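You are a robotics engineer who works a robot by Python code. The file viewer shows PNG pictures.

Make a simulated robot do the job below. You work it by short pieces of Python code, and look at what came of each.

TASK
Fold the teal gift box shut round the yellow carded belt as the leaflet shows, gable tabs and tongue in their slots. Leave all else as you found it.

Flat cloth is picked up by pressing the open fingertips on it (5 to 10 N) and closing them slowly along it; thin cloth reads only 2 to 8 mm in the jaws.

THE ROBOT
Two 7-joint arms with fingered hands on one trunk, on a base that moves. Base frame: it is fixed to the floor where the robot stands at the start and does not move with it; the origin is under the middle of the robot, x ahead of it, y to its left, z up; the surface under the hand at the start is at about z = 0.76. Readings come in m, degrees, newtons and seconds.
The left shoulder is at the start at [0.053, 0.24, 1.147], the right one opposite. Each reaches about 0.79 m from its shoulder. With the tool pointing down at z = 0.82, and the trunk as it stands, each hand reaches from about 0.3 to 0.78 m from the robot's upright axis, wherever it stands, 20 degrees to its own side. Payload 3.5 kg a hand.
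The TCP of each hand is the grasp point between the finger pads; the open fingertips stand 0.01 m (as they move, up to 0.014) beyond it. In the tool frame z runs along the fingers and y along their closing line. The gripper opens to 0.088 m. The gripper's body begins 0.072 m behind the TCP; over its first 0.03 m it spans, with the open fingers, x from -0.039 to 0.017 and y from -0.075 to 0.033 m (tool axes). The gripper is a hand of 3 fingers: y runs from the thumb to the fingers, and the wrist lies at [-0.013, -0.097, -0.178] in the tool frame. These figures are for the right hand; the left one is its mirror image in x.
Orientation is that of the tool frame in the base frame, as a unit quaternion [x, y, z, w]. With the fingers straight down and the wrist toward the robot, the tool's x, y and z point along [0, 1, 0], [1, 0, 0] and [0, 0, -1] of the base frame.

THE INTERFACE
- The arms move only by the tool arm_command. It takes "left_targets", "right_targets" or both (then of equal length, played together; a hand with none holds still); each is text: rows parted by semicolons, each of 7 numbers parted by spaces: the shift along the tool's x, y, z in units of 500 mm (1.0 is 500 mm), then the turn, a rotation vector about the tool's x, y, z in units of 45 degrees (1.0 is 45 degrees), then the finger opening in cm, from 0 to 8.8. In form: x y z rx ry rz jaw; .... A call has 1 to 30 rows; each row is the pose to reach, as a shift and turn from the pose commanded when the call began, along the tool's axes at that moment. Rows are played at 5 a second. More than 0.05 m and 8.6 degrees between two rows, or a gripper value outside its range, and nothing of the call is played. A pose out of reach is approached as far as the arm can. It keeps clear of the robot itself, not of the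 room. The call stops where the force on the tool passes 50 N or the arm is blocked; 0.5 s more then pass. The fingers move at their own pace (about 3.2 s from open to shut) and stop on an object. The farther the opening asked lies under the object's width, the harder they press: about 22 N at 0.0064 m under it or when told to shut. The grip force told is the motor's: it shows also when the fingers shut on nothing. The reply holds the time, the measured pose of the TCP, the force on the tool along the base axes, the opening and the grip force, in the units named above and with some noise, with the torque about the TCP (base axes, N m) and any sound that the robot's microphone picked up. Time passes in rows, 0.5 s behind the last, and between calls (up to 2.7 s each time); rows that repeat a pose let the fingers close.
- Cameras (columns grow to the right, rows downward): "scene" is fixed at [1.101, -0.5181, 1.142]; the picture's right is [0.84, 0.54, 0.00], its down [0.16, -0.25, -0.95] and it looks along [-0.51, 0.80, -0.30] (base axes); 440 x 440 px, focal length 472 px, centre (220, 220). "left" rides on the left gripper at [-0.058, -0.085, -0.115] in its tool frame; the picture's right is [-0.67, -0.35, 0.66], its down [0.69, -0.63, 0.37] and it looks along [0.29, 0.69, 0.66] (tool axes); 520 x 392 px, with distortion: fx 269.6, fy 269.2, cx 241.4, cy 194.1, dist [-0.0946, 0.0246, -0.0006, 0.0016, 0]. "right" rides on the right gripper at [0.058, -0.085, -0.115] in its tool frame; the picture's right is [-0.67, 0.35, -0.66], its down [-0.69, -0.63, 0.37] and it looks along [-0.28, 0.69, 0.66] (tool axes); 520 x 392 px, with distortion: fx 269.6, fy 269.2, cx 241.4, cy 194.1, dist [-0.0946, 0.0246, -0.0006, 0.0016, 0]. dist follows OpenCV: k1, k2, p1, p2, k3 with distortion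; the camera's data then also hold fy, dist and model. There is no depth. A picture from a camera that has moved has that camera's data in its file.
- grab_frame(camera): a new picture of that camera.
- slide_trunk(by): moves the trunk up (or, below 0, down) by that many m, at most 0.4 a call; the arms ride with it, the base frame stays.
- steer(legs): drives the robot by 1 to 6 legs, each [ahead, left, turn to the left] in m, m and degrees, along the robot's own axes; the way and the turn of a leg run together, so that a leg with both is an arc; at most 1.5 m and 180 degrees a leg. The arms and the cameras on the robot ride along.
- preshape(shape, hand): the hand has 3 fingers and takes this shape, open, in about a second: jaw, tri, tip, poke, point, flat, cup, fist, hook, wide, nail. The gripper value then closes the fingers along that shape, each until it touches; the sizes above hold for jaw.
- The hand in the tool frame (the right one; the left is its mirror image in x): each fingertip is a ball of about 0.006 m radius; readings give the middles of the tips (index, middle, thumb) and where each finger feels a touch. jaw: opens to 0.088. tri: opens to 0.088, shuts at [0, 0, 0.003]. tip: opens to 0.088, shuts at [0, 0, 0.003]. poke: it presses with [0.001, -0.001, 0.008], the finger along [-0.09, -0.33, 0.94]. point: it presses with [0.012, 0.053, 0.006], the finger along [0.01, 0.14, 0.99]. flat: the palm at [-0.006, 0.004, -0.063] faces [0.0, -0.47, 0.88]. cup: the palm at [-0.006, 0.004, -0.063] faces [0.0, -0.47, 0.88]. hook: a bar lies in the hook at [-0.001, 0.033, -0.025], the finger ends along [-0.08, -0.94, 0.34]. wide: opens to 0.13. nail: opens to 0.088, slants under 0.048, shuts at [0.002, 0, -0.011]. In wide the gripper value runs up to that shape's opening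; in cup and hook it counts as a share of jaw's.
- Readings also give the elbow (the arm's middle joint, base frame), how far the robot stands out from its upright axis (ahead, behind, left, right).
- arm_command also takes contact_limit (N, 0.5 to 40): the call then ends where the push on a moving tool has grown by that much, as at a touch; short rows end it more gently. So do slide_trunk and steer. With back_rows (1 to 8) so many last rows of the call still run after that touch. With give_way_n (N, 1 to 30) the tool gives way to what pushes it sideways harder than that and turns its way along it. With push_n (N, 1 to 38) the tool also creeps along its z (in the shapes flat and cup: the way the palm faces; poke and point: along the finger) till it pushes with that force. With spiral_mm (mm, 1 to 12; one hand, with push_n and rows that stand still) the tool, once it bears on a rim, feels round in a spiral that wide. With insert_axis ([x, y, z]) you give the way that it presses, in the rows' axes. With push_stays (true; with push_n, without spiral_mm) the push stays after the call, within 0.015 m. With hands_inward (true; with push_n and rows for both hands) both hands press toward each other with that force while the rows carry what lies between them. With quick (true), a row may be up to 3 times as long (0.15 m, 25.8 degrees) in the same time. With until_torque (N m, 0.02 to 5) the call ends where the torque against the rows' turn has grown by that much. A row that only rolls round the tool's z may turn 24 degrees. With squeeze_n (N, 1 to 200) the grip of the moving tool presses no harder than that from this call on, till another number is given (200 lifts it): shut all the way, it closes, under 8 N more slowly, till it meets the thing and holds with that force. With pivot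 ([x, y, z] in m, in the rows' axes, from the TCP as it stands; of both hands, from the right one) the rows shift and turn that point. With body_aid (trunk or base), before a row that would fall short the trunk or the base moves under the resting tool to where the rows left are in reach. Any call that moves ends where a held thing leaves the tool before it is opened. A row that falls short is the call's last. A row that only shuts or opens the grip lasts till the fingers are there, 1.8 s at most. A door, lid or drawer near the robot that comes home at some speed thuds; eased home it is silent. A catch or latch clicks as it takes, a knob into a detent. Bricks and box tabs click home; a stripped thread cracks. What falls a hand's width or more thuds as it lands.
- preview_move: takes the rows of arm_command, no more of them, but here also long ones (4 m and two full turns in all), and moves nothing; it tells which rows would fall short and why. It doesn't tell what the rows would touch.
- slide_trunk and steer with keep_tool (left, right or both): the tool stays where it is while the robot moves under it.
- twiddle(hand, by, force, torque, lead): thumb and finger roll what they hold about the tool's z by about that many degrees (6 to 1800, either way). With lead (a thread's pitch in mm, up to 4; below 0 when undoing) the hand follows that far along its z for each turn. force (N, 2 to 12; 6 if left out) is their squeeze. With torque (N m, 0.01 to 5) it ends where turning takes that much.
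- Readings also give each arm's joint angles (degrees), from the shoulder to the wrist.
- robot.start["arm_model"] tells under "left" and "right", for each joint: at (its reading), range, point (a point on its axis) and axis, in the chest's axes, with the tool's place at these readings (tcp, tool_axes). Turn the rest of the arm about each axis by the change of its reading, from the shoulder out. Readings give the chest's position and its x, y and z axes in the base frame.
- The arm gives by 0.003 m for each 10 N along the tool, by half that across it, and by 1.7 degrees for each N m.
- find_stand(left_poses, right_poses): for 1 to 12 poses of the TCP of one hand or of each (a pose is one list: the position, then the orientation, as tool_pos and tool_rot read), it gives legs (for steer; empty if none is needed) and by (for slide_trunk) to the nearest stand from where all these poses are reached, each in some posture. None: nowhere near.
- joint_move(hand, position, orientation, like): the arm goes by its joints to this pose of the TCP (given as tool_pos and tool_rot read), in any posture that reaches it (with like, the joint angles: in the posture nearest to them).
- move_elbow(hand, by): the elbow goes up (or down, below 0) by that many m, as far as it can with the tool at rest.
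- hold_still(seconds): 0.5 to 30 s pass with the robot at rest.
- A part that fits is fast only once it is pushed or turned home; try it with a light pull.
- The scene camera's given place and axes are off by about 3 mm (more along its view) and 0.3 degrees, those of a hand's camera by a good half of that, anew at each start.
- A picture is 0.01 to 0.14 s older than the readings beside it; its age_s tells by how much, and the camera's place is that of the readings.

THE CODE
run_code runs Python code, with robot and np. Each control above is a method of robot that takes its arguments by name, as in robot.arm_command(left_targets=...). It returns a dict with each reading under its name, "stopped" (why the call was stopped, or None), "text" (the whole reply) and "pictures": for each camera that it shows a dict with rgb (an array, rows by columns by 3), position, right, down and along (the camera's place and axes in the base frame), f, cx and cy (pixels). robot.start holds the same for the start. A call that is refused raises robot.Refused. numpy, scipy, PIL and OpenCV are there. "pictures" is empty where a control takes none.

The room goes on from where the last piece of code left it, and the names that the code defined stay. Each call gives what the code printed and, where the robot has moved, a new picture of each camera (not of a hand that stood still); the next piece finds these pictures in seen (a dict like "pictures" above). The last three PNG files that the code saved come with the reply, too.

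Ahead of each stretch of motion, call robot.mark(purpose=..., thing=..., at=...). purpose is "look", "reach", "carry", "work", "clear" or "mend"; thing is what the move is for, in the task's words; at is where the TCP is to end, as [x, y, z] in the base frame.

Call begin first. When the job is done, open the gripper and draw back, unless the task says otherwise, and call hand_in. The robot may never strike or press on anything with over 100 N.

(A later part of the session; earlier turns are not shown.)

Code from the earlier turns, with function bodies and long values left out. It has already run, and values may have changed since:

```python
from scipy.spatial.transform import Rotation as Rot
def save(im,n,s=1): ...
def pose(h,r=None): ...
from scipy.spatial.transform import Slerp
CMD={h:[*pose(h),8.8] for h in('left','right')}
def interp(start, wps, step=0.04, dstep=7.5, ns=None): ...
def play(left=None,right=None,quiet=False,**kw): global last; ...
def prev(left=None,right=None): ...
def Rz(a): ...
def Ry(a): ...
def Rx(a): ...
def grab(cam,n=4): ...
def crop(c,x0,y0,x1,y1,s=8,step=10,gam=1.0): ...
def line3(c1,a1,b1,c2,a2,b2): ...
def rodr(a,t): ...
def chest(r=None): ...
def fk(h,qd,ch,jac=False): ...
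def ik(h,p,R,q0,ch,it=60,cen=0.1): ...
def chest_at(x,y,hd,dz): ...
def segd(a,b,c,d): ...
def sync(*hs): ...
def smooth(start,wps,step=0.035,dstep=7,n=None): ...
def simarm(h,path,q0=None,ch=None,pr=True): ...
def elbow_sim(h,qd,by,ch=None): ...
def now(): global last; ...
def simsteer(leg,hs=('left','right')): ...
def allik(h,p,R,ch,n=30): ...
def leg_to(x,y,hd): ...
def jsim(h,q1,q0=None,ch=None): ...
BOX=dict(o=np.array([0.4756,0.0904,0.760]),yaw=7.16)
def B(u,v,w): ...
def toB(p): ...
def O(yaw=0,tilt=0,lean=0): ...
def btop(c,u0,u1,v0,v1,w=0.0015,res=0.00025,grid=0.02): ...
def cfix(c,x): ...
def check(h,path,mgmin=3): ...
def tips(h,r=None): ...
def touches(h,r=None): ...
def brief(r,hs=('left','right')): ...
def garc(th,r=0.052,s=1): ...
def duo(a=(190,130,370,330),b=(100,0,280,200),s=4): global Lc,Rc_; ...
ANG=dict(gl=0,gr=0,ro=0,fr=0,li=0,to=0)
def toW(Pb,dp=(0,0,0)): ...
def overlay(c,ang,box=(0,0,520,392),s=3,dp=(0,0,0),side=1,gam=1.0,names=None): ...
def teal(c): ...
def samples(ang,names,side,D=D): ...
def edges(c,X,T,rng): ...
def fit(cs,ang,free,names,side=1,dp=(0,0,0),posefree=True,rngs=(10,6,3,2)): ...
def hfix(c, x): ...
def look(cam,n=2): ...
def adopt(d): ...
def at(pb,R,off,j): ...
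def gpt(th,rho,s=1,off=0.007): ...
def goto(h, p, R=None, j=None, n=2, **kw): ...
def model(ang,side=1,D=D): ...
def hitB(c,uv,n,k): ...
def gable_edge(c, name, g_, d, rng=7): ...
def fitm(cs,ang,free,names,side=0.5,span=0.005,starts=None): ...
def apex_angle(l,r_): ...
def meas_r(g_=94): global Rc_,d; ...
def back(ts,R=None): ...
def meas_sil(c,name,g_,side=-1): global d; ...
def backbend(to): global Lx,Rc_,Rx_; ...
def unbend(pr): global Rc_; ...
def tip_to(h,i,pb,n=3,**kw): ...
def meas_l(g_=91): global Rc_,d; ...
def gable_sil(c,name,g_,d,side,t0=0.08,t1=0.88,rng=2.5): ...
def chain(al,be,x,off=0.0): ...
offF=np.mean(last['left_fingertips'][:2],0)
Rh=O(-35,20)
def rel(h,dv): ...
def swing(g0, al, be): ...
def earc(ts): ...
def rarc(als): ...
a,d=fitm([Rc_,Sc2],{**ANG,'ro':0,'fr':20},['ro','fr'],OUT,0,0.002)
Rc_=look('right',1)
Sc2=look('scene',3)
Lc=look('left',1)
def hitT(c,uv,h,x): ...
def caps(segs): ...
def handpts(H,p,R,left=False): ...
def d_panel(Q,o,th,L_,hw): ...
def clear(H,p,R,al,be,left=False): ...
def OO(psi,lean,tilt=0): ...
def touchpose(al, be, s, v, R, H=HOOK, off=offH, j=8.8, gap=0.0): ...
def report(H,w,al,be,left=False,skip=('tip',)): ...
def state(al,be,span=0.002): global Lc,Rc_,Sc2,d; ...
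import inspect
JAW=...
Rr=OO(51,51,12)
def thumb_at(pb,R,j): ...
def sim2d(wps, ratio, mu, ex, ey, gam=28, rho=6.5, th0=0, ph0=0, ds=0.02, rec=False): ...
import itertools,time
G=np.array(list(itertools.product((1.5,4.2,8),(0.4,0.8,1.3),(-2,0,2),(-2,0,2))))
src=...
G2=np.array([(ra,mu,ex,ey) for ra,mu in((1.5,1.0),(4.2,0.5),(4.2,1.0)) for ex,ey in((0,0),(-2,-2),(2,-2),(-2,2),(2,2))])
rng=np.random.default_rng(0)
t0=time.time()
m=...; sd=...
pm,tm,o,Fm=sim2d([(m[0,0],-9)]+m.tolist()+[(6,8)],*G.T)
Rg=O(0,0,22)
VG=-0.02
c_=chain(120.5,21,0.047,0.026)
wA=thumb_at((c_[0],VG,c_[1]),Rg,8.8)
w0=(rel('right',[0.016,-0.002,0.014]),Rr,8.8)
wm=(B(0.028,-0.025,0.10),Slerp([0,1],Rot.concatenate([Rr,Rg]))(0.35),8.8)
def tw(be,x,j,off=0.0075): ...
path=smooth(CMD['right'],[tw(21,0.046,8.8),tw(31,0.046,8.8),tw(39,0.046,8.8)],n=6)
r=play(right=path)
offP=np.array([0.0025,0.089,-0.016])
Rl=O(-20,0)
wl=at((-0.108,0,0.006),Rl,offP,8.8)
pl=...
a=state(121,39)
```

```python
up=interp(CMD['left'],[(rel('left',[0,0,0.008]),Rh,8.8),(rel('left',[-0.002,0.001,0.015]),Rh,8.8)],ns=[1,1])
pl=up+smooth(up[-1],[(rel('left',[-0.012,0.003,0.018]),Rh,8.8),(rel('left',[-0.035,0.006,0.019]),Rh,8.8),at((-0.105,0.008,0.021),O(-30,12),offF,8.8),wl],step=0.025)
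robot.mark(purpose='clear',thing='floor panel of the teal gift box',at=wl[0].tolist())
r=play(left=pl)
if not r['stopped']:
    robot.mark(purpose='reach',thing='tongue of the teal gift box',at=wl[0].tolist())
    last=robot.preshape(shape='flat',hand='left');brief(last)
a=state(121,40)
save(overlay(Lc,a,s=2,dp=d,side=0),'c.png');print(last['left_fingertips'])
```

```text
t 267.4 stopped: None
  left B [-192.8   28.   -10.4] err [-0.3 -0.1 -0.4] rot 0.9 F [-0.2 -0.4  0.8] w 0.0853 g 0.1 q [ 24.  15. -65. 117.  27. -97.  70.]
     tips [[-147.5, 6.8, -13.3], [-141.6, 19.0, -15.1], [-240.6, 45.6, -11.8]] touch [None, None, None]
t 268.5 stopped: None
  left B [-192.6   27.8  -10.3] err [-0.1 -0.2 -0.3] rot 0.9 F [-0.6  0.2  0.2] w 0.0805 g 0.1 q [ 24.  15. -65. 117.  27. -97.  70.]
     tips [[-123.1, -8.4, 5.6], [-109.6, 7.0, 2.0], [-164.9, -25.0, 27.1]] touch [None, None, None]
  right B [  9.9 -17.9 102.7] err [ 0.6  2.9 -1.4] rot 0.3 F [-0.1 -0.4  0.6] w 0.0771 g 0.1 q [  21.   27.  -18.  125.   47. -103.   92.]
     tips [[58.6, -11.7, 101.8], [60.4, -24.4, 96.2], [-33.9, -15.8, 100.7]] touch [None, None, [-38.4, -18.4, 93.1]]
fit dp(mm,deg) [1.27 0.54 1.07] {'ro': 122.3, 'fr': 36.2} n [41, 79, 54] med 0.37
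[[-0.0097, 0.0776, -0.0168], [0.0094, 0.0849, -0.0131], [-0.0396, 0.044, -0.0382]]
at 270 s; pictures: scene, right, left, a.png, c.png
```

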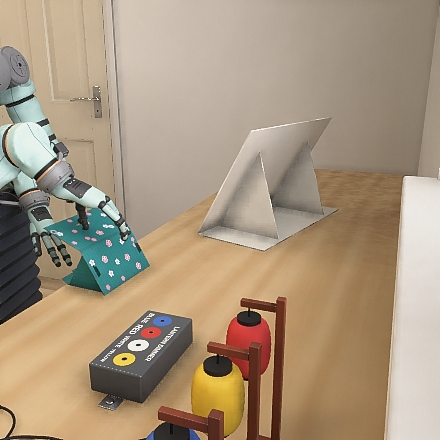

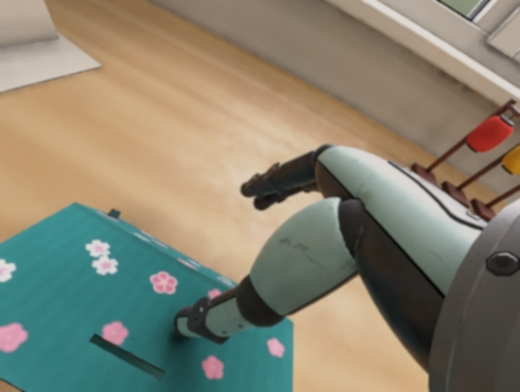

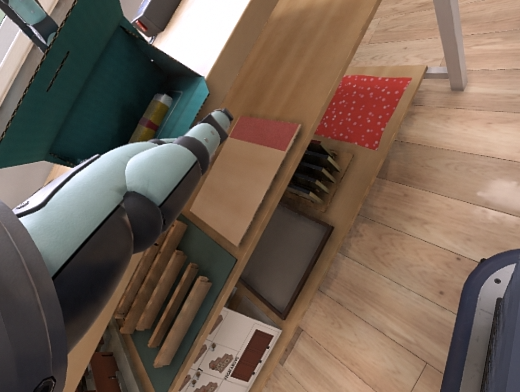

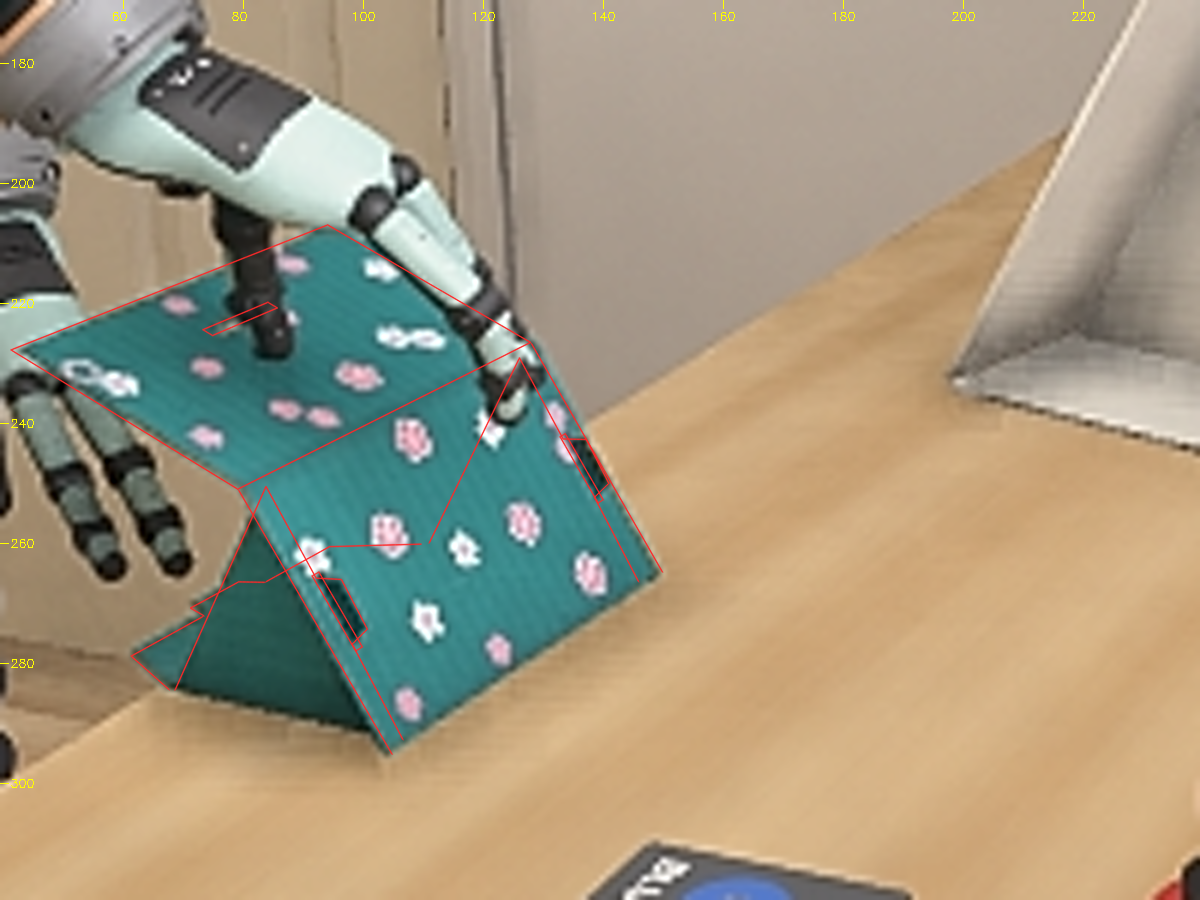

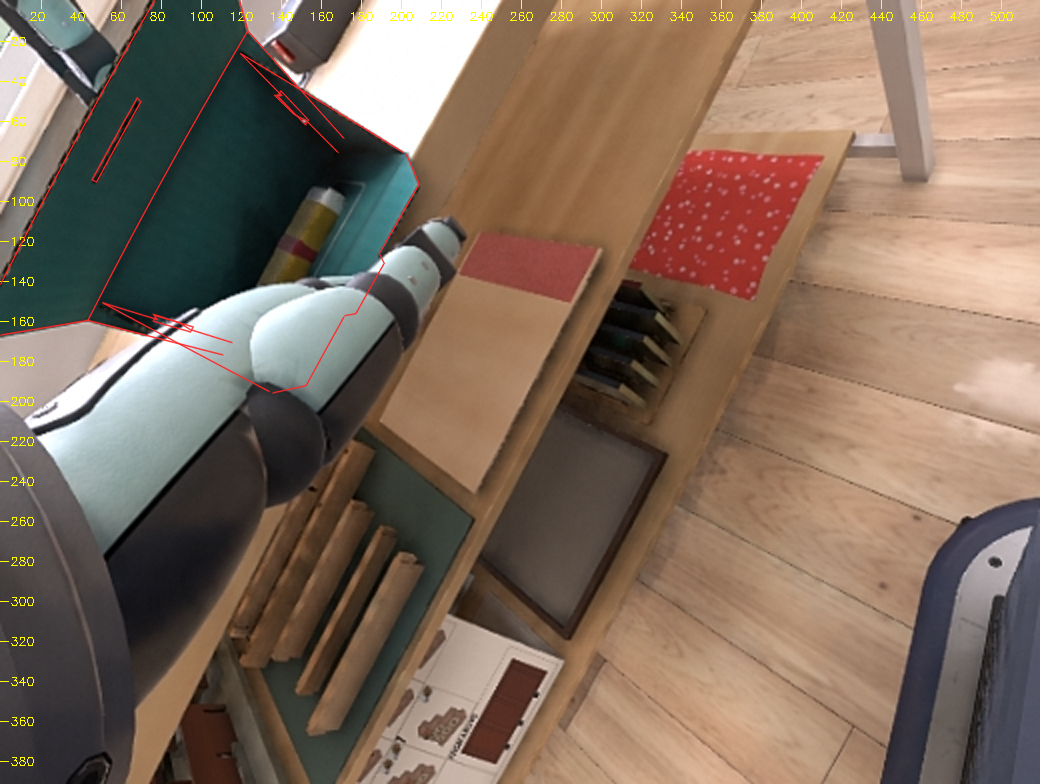

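```python
path=smooth(CMD['right'],[(B(0.001,-0.022,0.086),Rg,8.6),(B(-0.002,-0.022,0.066),Rg,7.6),(B(-0.001,-0.022,0.052),Rg,6.2)],n=10)
robot.mark(purpose='work',thing='front panel of the teal gift box',at=path[-1][0].tolist())
r=play(right=path,squeeze_n=6)
a=state(121,102)
save(overlay(Rc_,a,s=2,dp=d,side=0),'b.png');save(overlay(Lc,a,s=2,dp=d,side=0),'c.png')
```

```text
t 273.0 stopped: None
  right B [  0.5 -20.2  52. ] err [1.5 1.8 0. ] rot 0.3 F [-0.5  0.3  1. ] w 0.0664 g 4.9 q [ 15.  27. -22. 121.  38. -90.  88.]
     tips [[36.5, -14.4, 50.0], [40.3, -28.0, 45.3], [-33.7, -19.5, 48.3]] touch [None, None, [-29.7, -18.8, 45.6]]
fit dp(mm,deg) [3.6  1.77 0.84] {'ro': 120.6, 'fr': 108.2} n [65, 64, 36] med 0.5
at 273 s; pictures: scene, right, a.png, b.png, c.png
```

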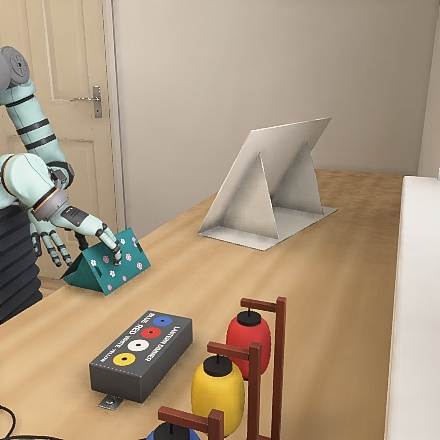

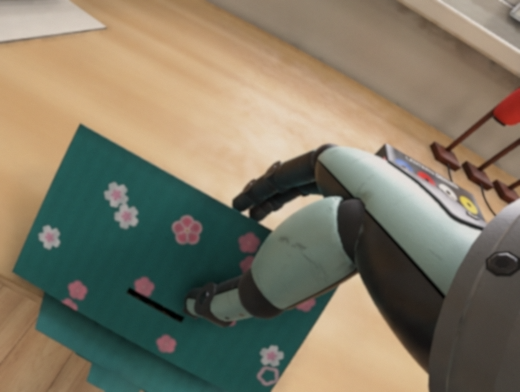

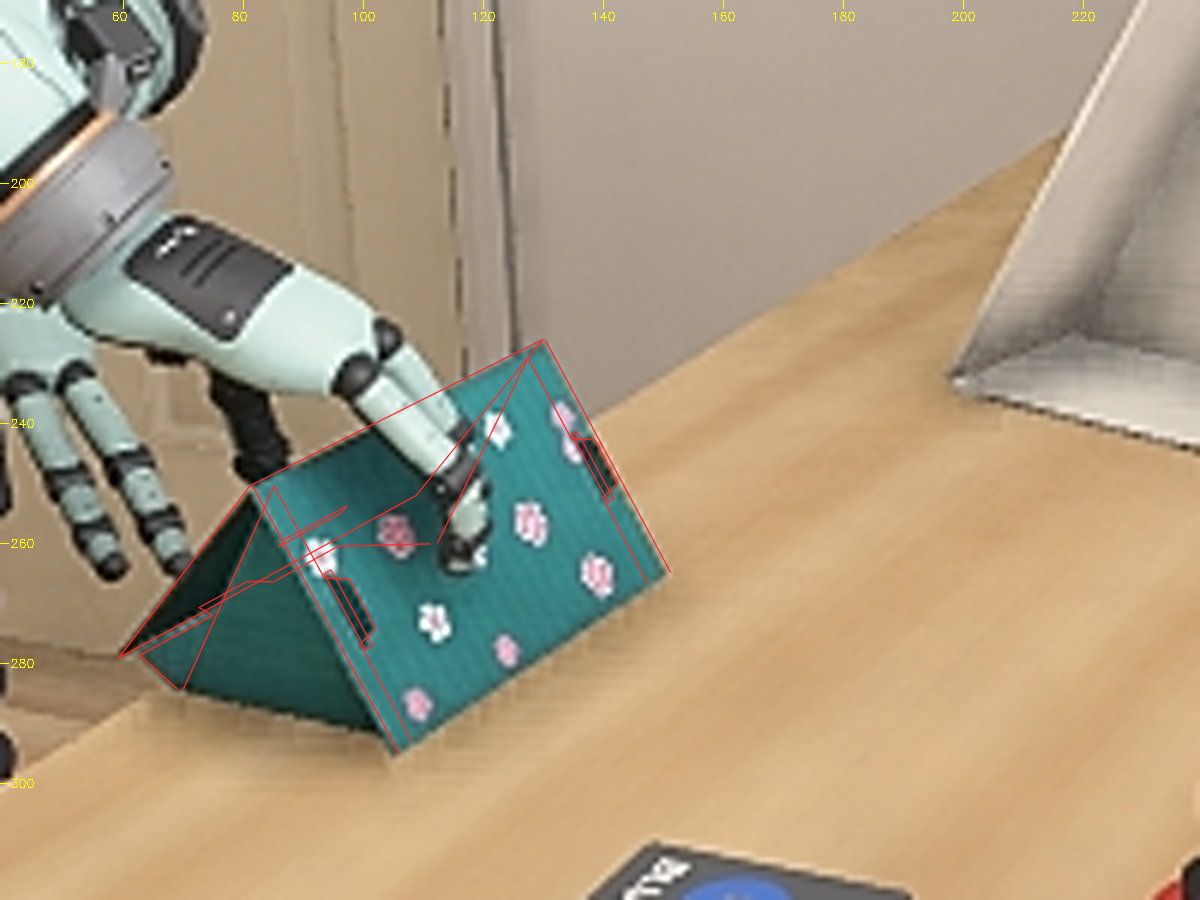

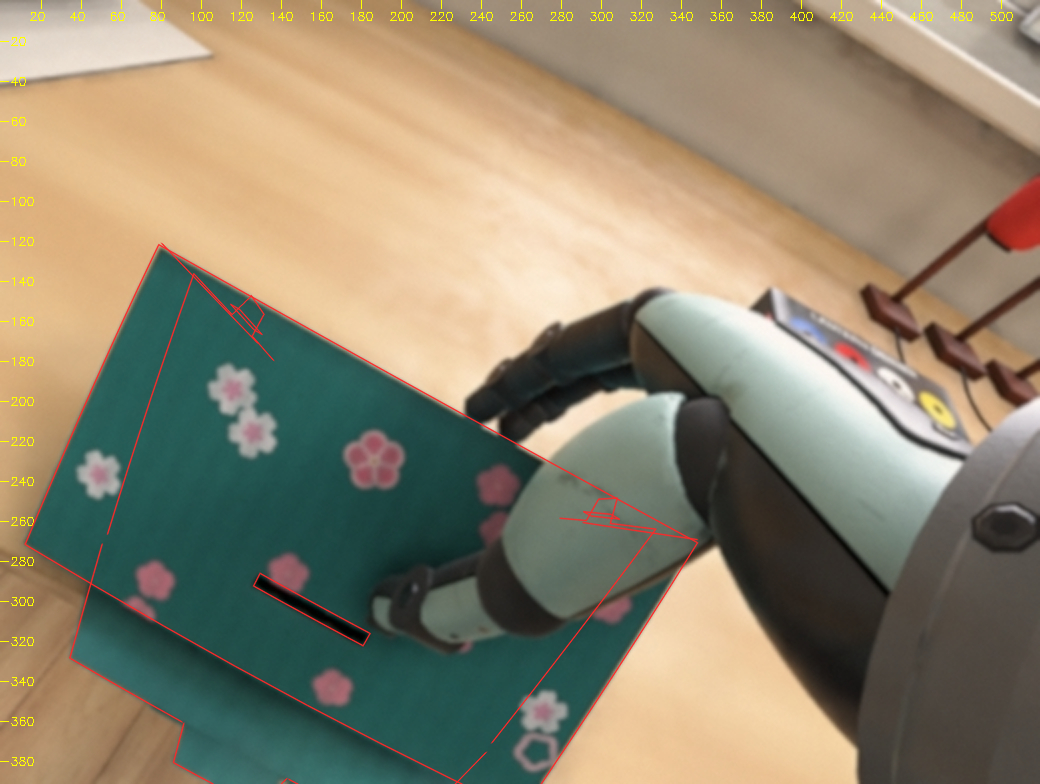

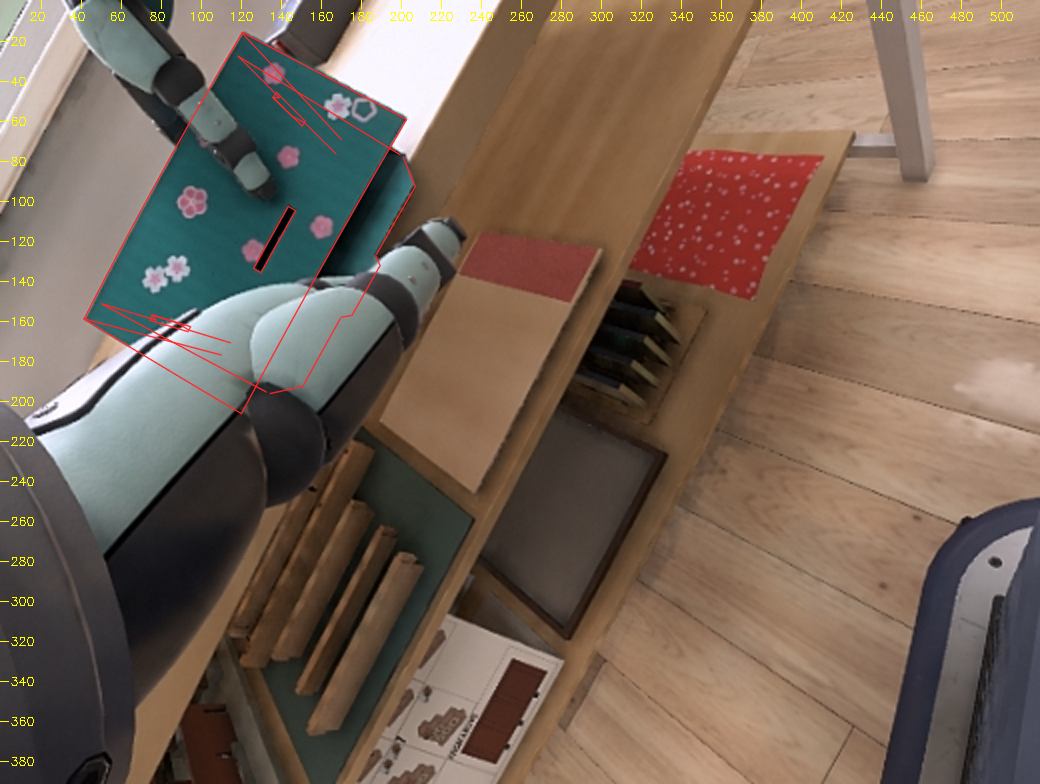

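```python
path=interp(CMD['right'],[(B(0.0005,-0.023,0.0505),Rg,4.2)],ns=[6])
robot.mark(purpose='work',thing='front panel of the teal gift box',at=path[-1][0].tolist())
r=play(right=path,squeeze_n=5)
a=state(121,118,0.003)
save(overlay(Rc_,a,s=2,dp=d,side=0),'b.png');save(overlay(Lc,a,s=2,dp=d,side=0),'c.png')
```

```text
t 275.2 stopped: None
  right B [  2.5 -21.3  50.2] err [ 2.   1.7 -0.3] rot 0.3 F [ 0.3  0.2 -0.1] w 0.04 g 2.5 q [ 15.  28. -22. 121.  38. -90.  88.]
     tips [[27.9, -16.3, 50.0], [31.1, -28.0, 43.2], [-19.6, -19.3, 48.8]] touch [[24.9, -15.3, 47.5], [27.0, -28.2, 41.3], [-13.9, -19.6, 46.5]]
fit dp(mm,deg) [ 3.57 -1.29  0.35] {'ro': 119.1, 'fr': 121.5} n [68, 64, 34] med 0.47
at 275 s; pictures: scene, right, a.png, b.png, c.png
```

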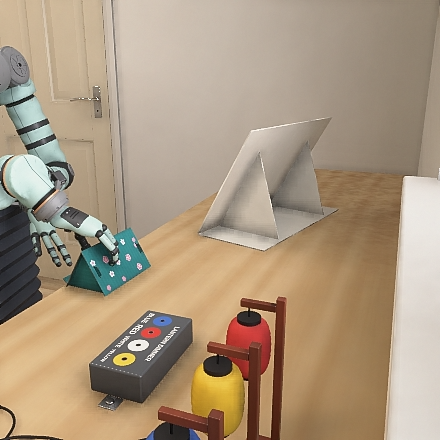

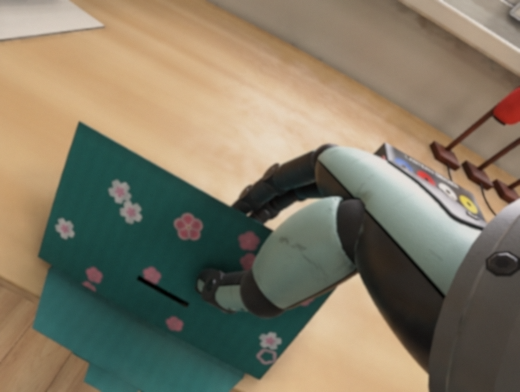

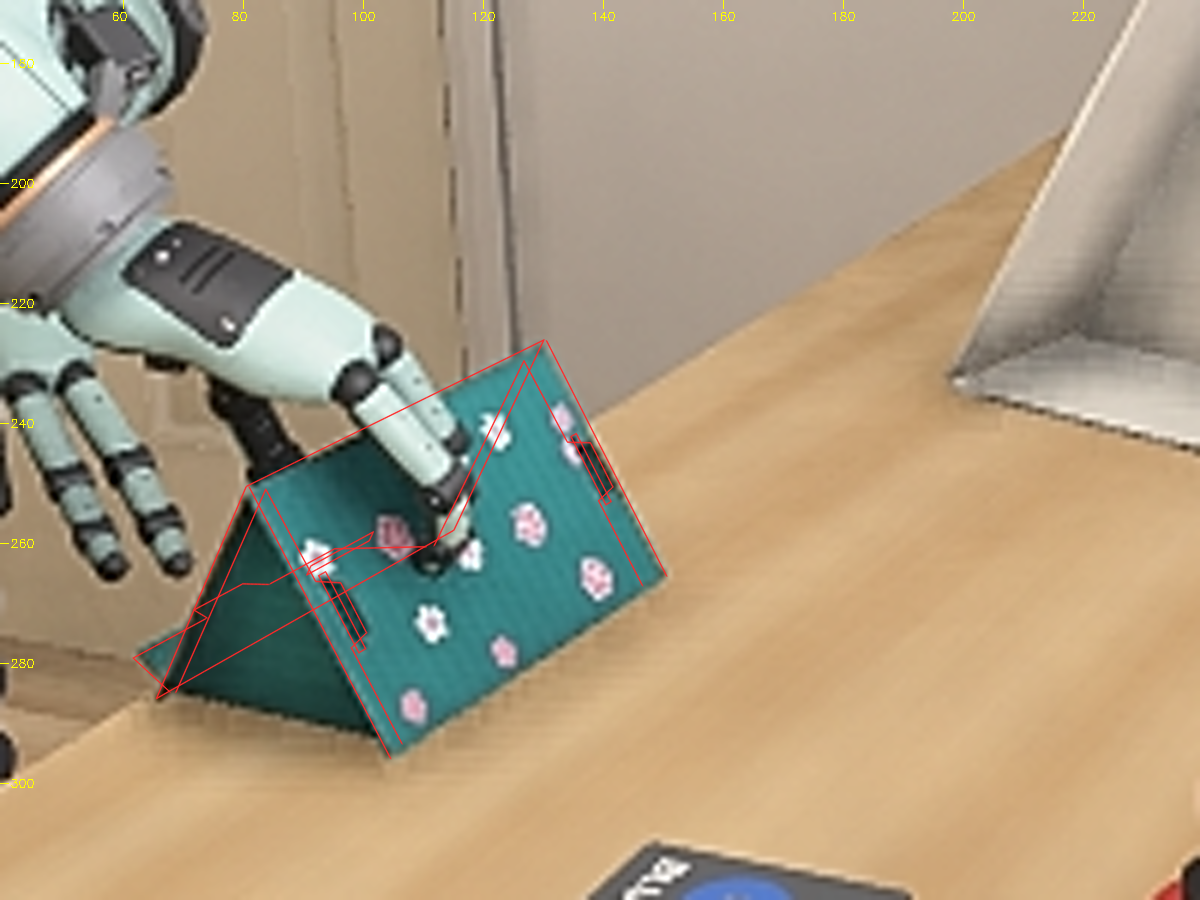

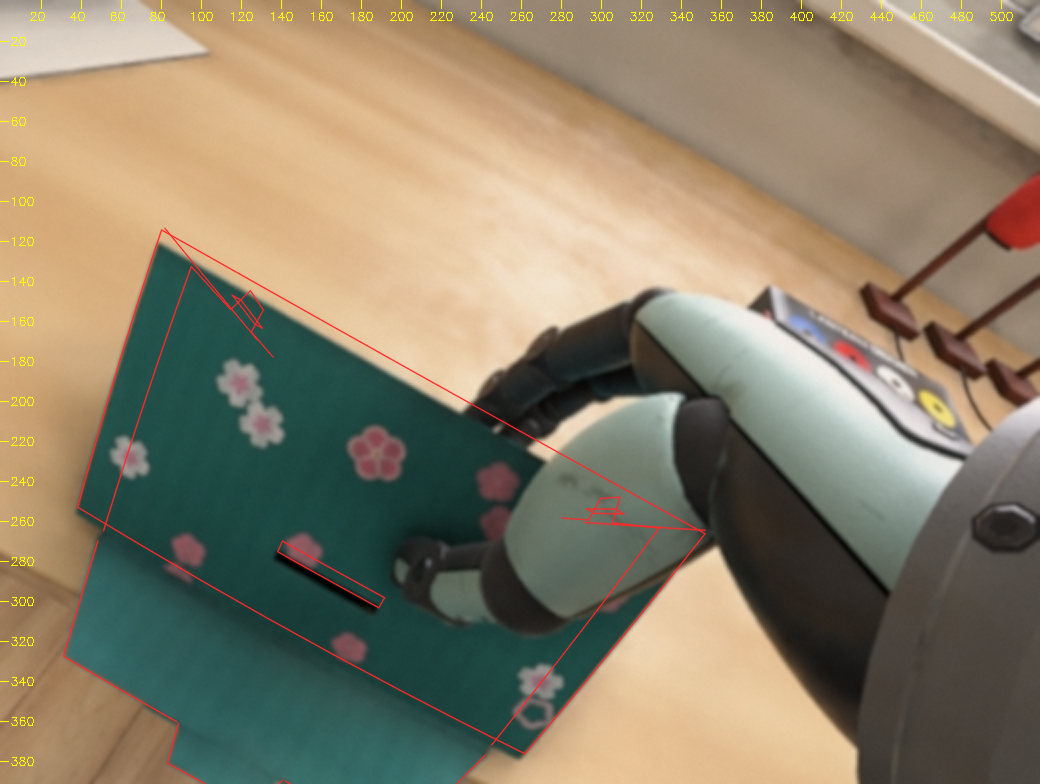

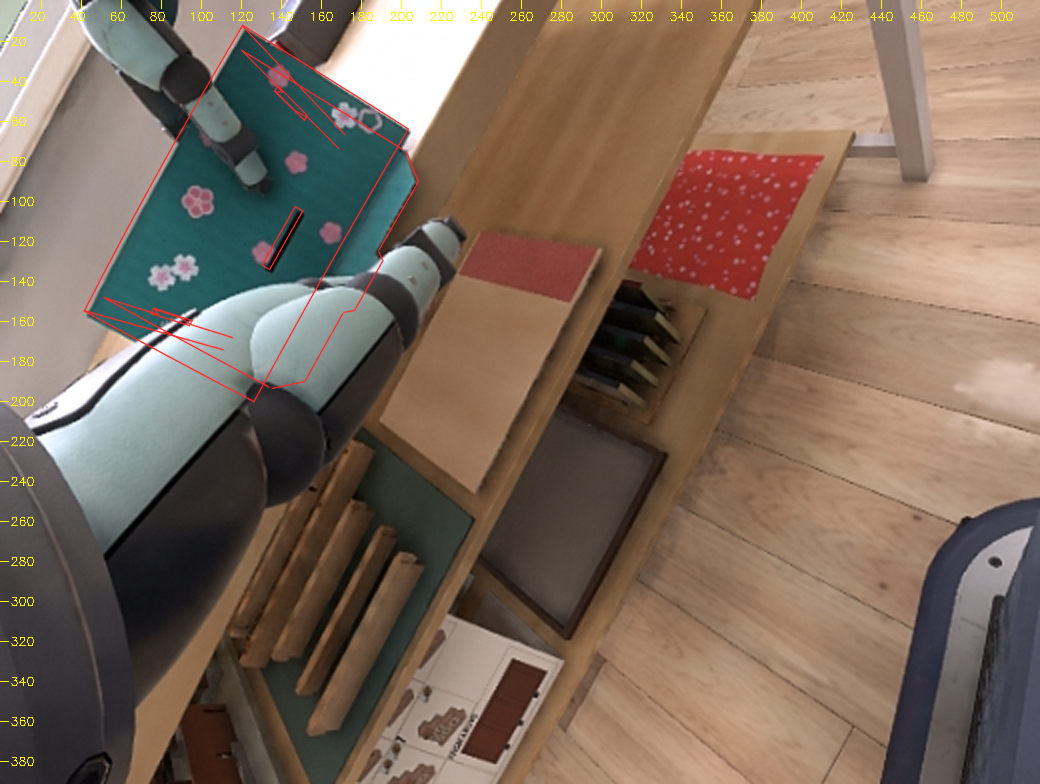

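```python
robot.mark(purpose='work',thing='teal gift box, held shut on the table',at=CMD['right'][0].tolist())
r=play(right=[(CMD['right'][0],Rg,3.7)]*4,push_n=4,push_stays=True)
CL=['roofL','roofR','front','ridge','slotT','lipL','lipR','tongue']
def st2(li=0,to=0,free=(),span=0.002,names=CL,pics=True):
    global Rc_,Sc2,Lc,d,a
    Rc_=look('right',2);Sc2=look('scene',2);Lc=look('left',2)
    a,d=fitm([Rc_,Sc2,Lc],{**ANG,'li':li,'to':to},list(free),names,0,span)
    if pics:
        save(overlay(Sc2,a,(30,215,160,305),8,dp=d,side=0,names=CL),'a.png');save(overlay(Rc_,a,(0,220,290,392),4,dp=d,side=0,gam=.7,names=CL),'b.png');save(overlay(Lc,a,(30,0,290,220),4,dp=d,side=0,gam=.7,names=CL),'c.png')
    return a
adopt((0.003,0,0.4));ANG.update(ro=120.7,fr=119)
a=st2(free=['ro','fr']);print(last['left_fingertips'])
```

```text
t 276.5 stopped: None
  right B [  2.2 -21.3  50.1] err [ 1.7  1.7 -0.4] rot 0.4 F [ 1.  -0.6  3.8] w 0.0375 g 1.9 q [ 15.  28. -22. 121.  37. -90.  88.]
     tips [[28.3, -15.4, 48.0], [29.5, -28.9, 44.4], [-19.8, -19.6, 47.3]] touch [[24.1, -15.4, 46.7], [26.5, -28.5, 41.7], [-15.3, -18.8, 44.5]]
  * right_still pressing with 4
fit dp(mm,deg) [ 0.38 -0.87  0.02] {'ro': 121.1, 'fr': 120.7} n [84, 84, 72] med 0.47
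[[-0.0095, 0.0772, -0.0173], [0.0093, 0.089, -0.0158], [-0.0331, 0.0465, -0.039]]
at 277 s; pictures: scene, a.png, b.png, c.png
```

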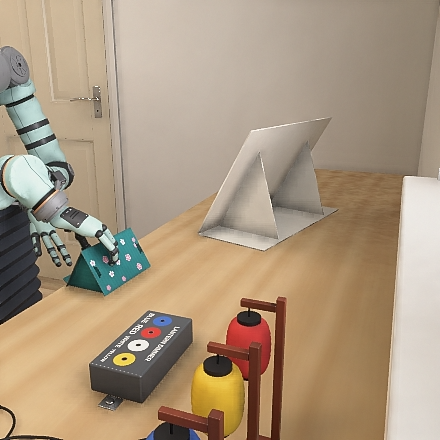

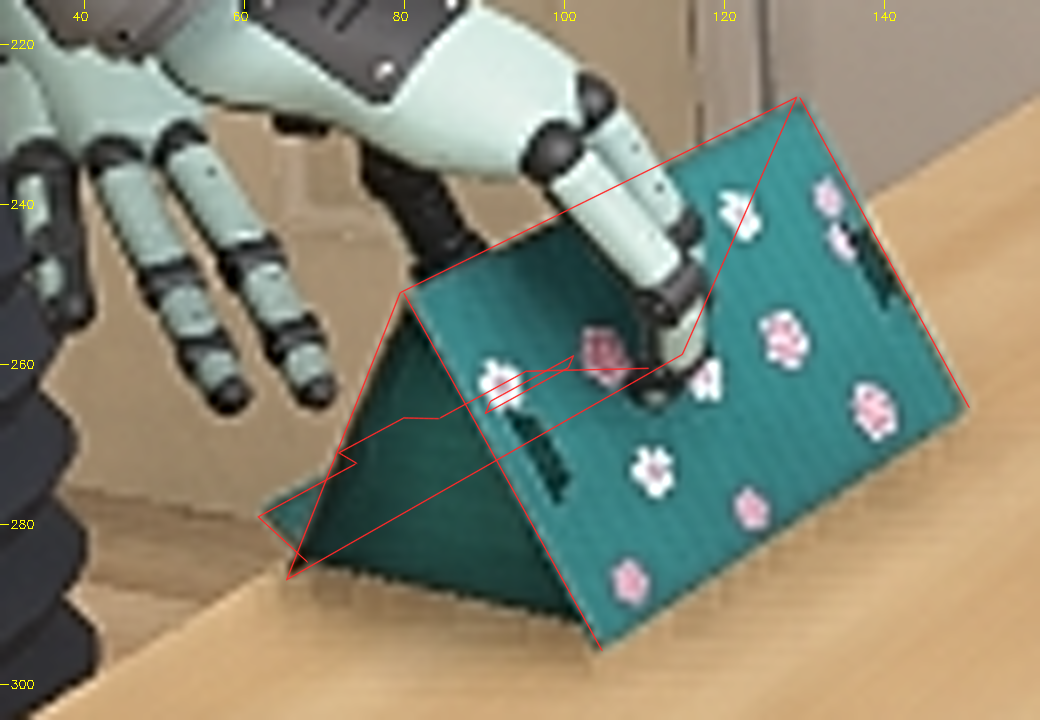

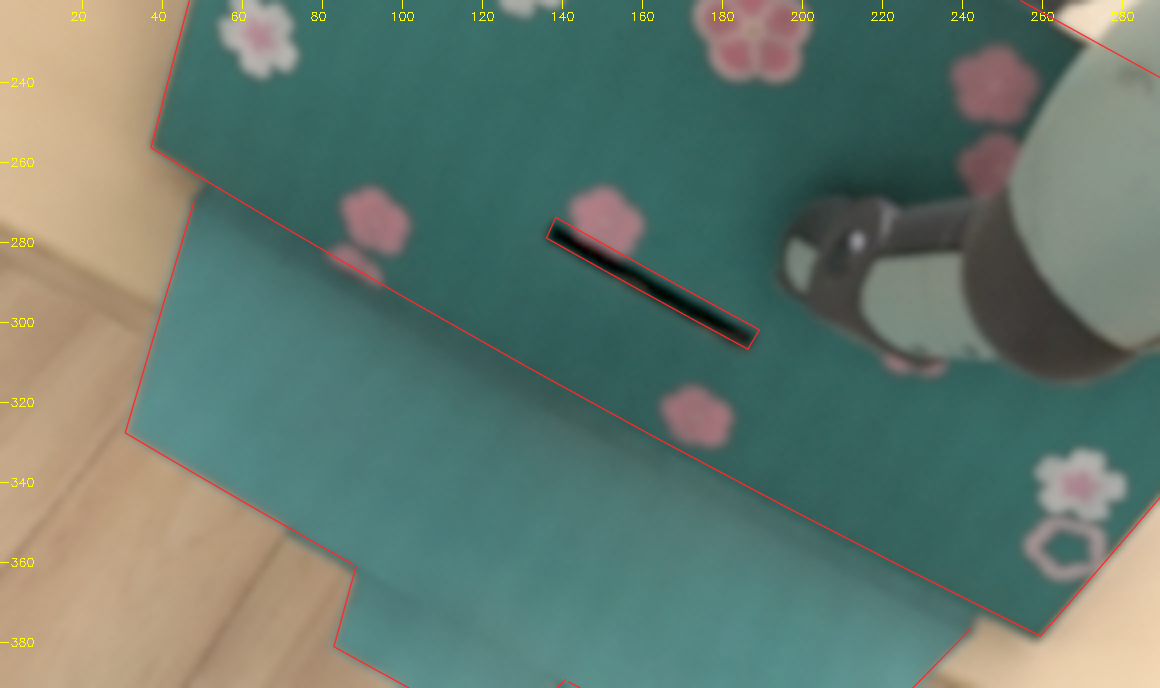

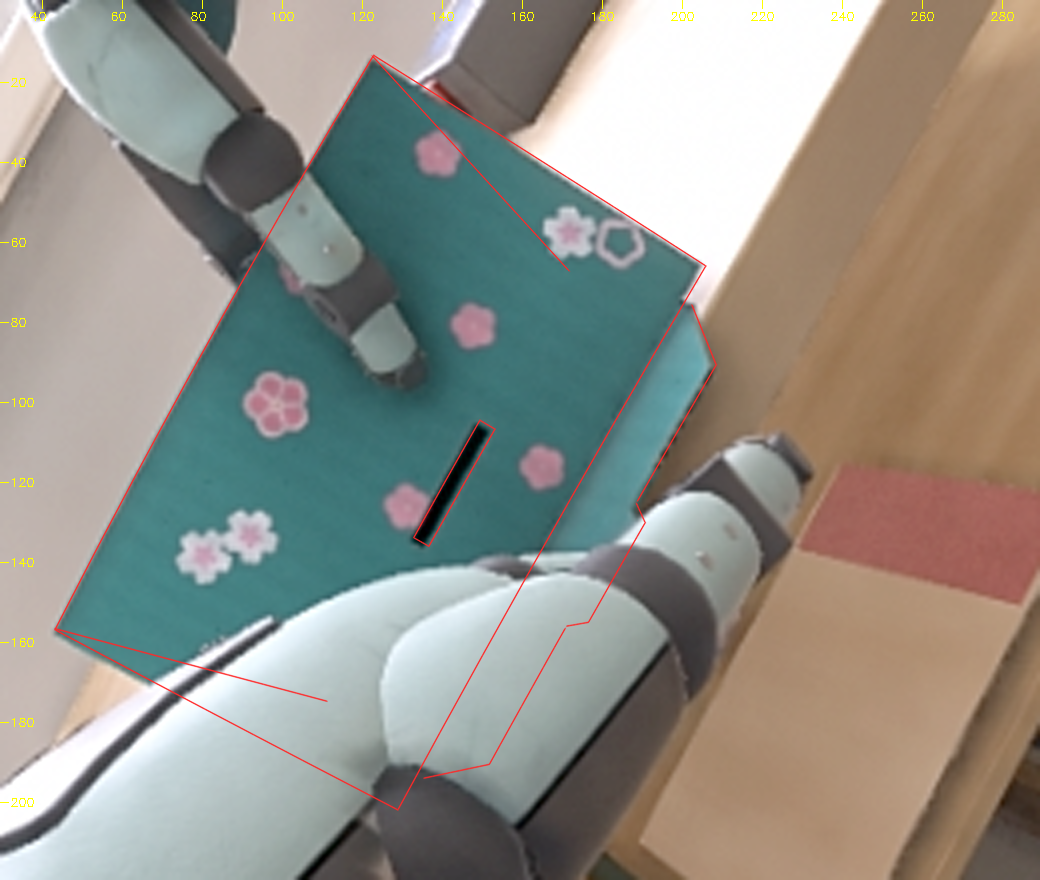

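```python
adopt(d);ANG.update(ro=121,fr=120.3)
print('table edge',hitB(Rc_,(1,276),(0,0,1),0),hitB(Rc_,(37,295),(0,0,1),0),hitB(Lc,(208,73),(0,0,1),0))
pL,RL=pose('left');nx=Rz(-BOX['yaw']).apply(RL.apply([1,0,0]))
for uv in((52,232),(62,247.5),(66.5,257),(69,263)):
    X=hitB(Sc2,uv,nx,nx@toB(pL)+0.0093);print(uv,(X*1000).round(1),(RL.inv().apply(B(*X)-pL)*1000).round(1))
print(tips('left')*1000)
for gam in(30,42,50):
  for wps in([(-14,-8),(-6,-9),(-6,7),(-16,19),(-6,15),(6,8)],[(-14,-8),(-5,-10),(-5,9),(-16,19),(-6,15),(6,8)]):
    pm,tm,o,Fm=sim2d(wps,*G.T,gam=gam);print(gam,(pm>150).reshape(3,3,9).sum(2).tolist(),o[:,:,40].round().tolist())
```

```text
table edge [-0.0612  0.0833  0.    ] [-0.0601  0.0603  0.    ] [-0.0528 -0.069   0.    ]
(52, 232) [-163.1   27.    60. ] [  9.3  31.  -70.7]
(62, 247.5) [-127.2   13.6   35.4] [  9.3  69.6 -46.4]
(66.5, 257) [-112.6    8.3   18.6] [  9.3  85.3 -29.9]
(69, 263) [-104.9    5.4    7.7] [  9.3  93.6 -19. ]
[[-126.9434   -6.2889    5.971 ]
 [-109.2538    7.1224    4.5062]
 [-163.8621  -17.7299   27.7987]]
30 [[4, 8, 9], [8, 9, 9], [9, 9, 9]] [[1.0, 1.0], [22.0, 16.0], [22.0, 17.0], [10.0, 85.0], [-1.0, 173.0]]
30 [[1, 6, 9], [5, 9, 9], [9, 9, 9]] [[1.0, 0.0], [26.0, 16.0], [24.0, 16.0], [12.0, 84.0], [-0.0, 173.0]]
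42 [[3, 8, 5], [8, 9, 9], [9, 9, 9]] [[4.0, 0.0], [21.0, 21.0], [21.0, 20.0], [10.0, 85.0], [-1.0, 173.0]]
42 [[1, 6, 9], [5, 9, 9], [9, 9, 9]] [[4.0, -0.0], [25.0, 21.0], [23.0, 21.0], [13.0, 83.0], [-1.0, 173.0]]
50 [[2, 4, 1], [8, 9, 9], [9, 9, 9]] [[4.0, -23.0], [22.0, 20.0], [22.0, 20.0], [10.0, 85.0], [-1.0, 173.0]]
50 [[0, 4, 4], [5, 9, 9], [9, 9, 9]] [[4.0, -27.0], [25.0, 23.0], [23.0, 21.0], [13.0, 83.0], [-1.0, 173.0]]
at 277 s; pictures: none, as the robot has not moved
```

```python
G3=np.array([(ra,mu,ex,ey) for ra,mu in((1.5,0.6),(1.5,1.2),(4.2,0.5),(4.2,1.2)) for ex,ey in((0,0),(-2,-2),(2,-2),(-2,2),(2,2))])
m=np.array([[-13,-6],[-7,6],[-16,18],[-6,15]],float);sd=np.full(m.shape,1.8)
for it in range(6):
    C=m+sd*rng.standard_normal((60,)+m.shape)
    W=np.concatenate([np.tile([[[-20,-8.]]],(60,1,1)),C,np.tile([[[6,8.]]],(60,1,1))],1);Ln=np.linalg.norm(np.diff(W,axis=1),axis=2).sum(1)
    W=np.repeat(W,len(G3),0).transpose(1,0,2)
    pm,tm,o,Fm=sim2v(W,*np.tile(G3,(60,1)).T,ds=0.04,gam=45)
    sc=((pm>150)&(o[:,1].min(0)>-3)).reshape(60,-1).sum(1)-Ln*0.03;i=np.argsort(-sc)[:12];m=C[i].mean(0);sd=C[i].std(0)+0.3
    print(it,sc[i].round(1)[:4],m.round(1).tolist())
pm,tm,o,Fm=sim2d([(-20,-8)]+m.tolist()+[(6,8)],*G.T,gam=45);print((pm>150).reshape(3,3,9).sum(2).tolist(),o[:,:,40].round().tolist(),Fm.max())
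offP=np.array([0.0093,0.089,-0.0158]);Rl=O(-24,6);VT=0.004
def K(x,y,v=None): return at((-0.0745+x/1000,VT if v is None else v,0.0012+y/1000),Rl,offP,8.8)
pl=interp(CMD['left'],[K(-20,-8),K(-7,6),K(-16,18),K(6,8),K(35,27)]);check('left',pl);prev(left=pl)
```

```text
0 [12.1 12.1 12.  12. ] [[-12.5, -6.6], [-6.4, 7.0], [-16.6, 18.7], [-5.6, 15.2]]
1 [13.1 12.1 12.  12. ] [[-12.4, -7.6], [-6.7, 7.4], [-16.2, 20.0], [-5.8, 14.9]]
2 [16.  15.1 13.8 13. ] [[-12.8, -8.2], [-6.6, 8.3], [-15.3, 21.0], [-5.8, 15.0]]
3 [17.2 17.1 15.7 15.6] [[-12.0, -8.6], [-6.8, 8.8], [-15.1, 21.0], [-5.6, 15.8]]
4 [15.9 15.7 15.7 15.7] [[-10.4, -9.8], [-7.4, 9.0], [-15.3, 22.2], [-4.9, 16.5]]
5 [18.  16.8 16.8 16. ] [[-10.7, -10.4], [-7.7, 10.0], [-14.8, 22.5], [-4.4, 16.5]]
[[7, 6, 4], [9, 9, 9], [7, 9, 9]] [[0.0, 0.0], [23.0, 23.0], [23.0, 22.0], [10.0, 91.0], [-1.0, 173.0]] 12.280536921726226
  sim left: err 0.0000 margin 27 leaf 0.314 q [ 34.  17. -63. 110.  28. -82.  65.] elbow [0.056 0.373 0.891] min wrist z 0.895
every row is in reach
left fingertips at the last pose, as now bent (base frame): [[0.409, 0.076, 0.785], [0.424, 0.09, 0.786], [0.37, 0.061, 0.804]]
at 277 s; pictures: scene
```

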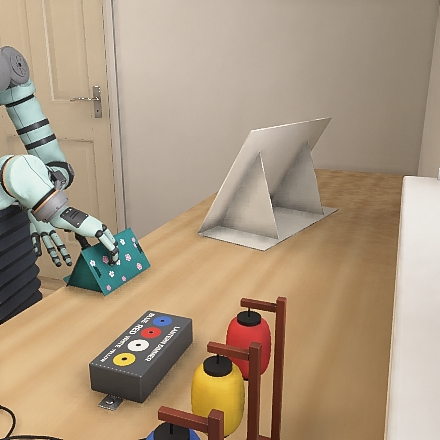

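```python
def kpos():
    t=tips('left')[1];return np.array([(t[0]+0.0745)*1000,(t[2]-0.0012)*1000,t[1]*1000]).round(1)
def kmove(pts,ns,comp=True,**kw):
    # fingertip path in mm about the flat tongue crease; the present tracking error is taken off
    if comp: CMD['left'][0]=pose('left')[0]+pose('left')[1].apply(offP)-CMD['left'][1].apply(offP)
    r=play(left=interp(CMD['left'],[K(*p) for p in pts],ns=ns),**kw);brief(r,['right']);print('K',kpos(),'tip',r['left_fingertips'][1]);return r
robot.mark(purpose='reach',thing='tongue of the teal gift box',at=K(-13,-12)[0].tolist())
r=kmove([(-24,-9),(-13,-12)],[2,2],comp=False)
if not r['stopped']:
    robot.mark(purpose='work',thing='tongue of the teal gift box',at=K(-8,10)[0].tolist())
    r=kmove([(-10,-7),(-8,10)],[2,5],contact_limit=6)
a=st2(22,22,['li','to'])
```

```text
t 277.6 stopped: None
  left B [-170.7   31.   -36.8] err [-0.1  0.2 -1. ] rot 0.9 F [-0.2 -0.4 -0.1] w 0.0001 g 0.1 q [ 27.  19. -68. 111.  18. -79.  66.]
     tips [[-106.0, -8.7, -12.6], [-87.4, 3.6, -12.9], [-145.4, -16.9, 6.1]] touch [None, None, None]
  * right_still pressing with 4
t 277.6 stopped: None
  right B [ -1.2 -20.3  50.1] err [0.1 0.1 0. ] rot 0.0 F [0.4 0.7 3.4] w 0.0375 g 2.1 q [ 15.  28. -22. 121.  38. -90.  88.]
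     tips [[24.9, -14.6, 48.0], [26.1, -28.1, 44.4], [-24.3, -18.4, 47.9]] touch [[19.9, -15.0, 46.6], [23.1, -28.2, 41.5], [-19.4, -18.1, 46.0]]
  * right_still pressing with 4
K [-12.9 -14.1   3.6] tip [0.0093, 0.089, -0.0158]
t 279.5 stopped: None
  left B [-165.1   30.6  -13.7] err [ 0.5 -0.2  0.1] rot 0.9 F [-1.5 -0.4 -1.7] w 0.0001 g 0.1 q [ 29.  19. -67. 114.  23. -84.  67.]
     tips [[-100.1, -8.7, 10.3], [-82.2, 3.3, 8.8], [-139.4, -17.1, 29.2]] touch [None, [-79.2, 6.7, 14.1], None]
  * right_still pressing with 4
t 279.5 stopped: None
  right B [ -2.  -19.8  48.9] err [-0.7  0.6 -1.2] rot 0.0 F [ 1.3 -1.   3.6] w 0.0375 g 1.5 q [ 15.  28. -22. 120.  37. -90.  88.]
     tips [[24.0, -14.1, 46.8], [25.2, -27.6, 43.2], [-25.1, -17.9, 46.7]] touch [[18.9, -14.0, 44.7], [21.6, -27.4, 40.2], [-20.4, -18.5, 44.5]]
  * right_still pressing with 4
K [-7.7  7.6  3.3] tip [0.0087, 0.0885, -0.0147]
fit dp(mm,deg) [ 1.62  0.92 -0.61] {'li': 20.3, 'to': 16.7} n [90, 84, 64] med 0.55
at 280 s; pictures: scene, left, a.png, b.png, c.png
```

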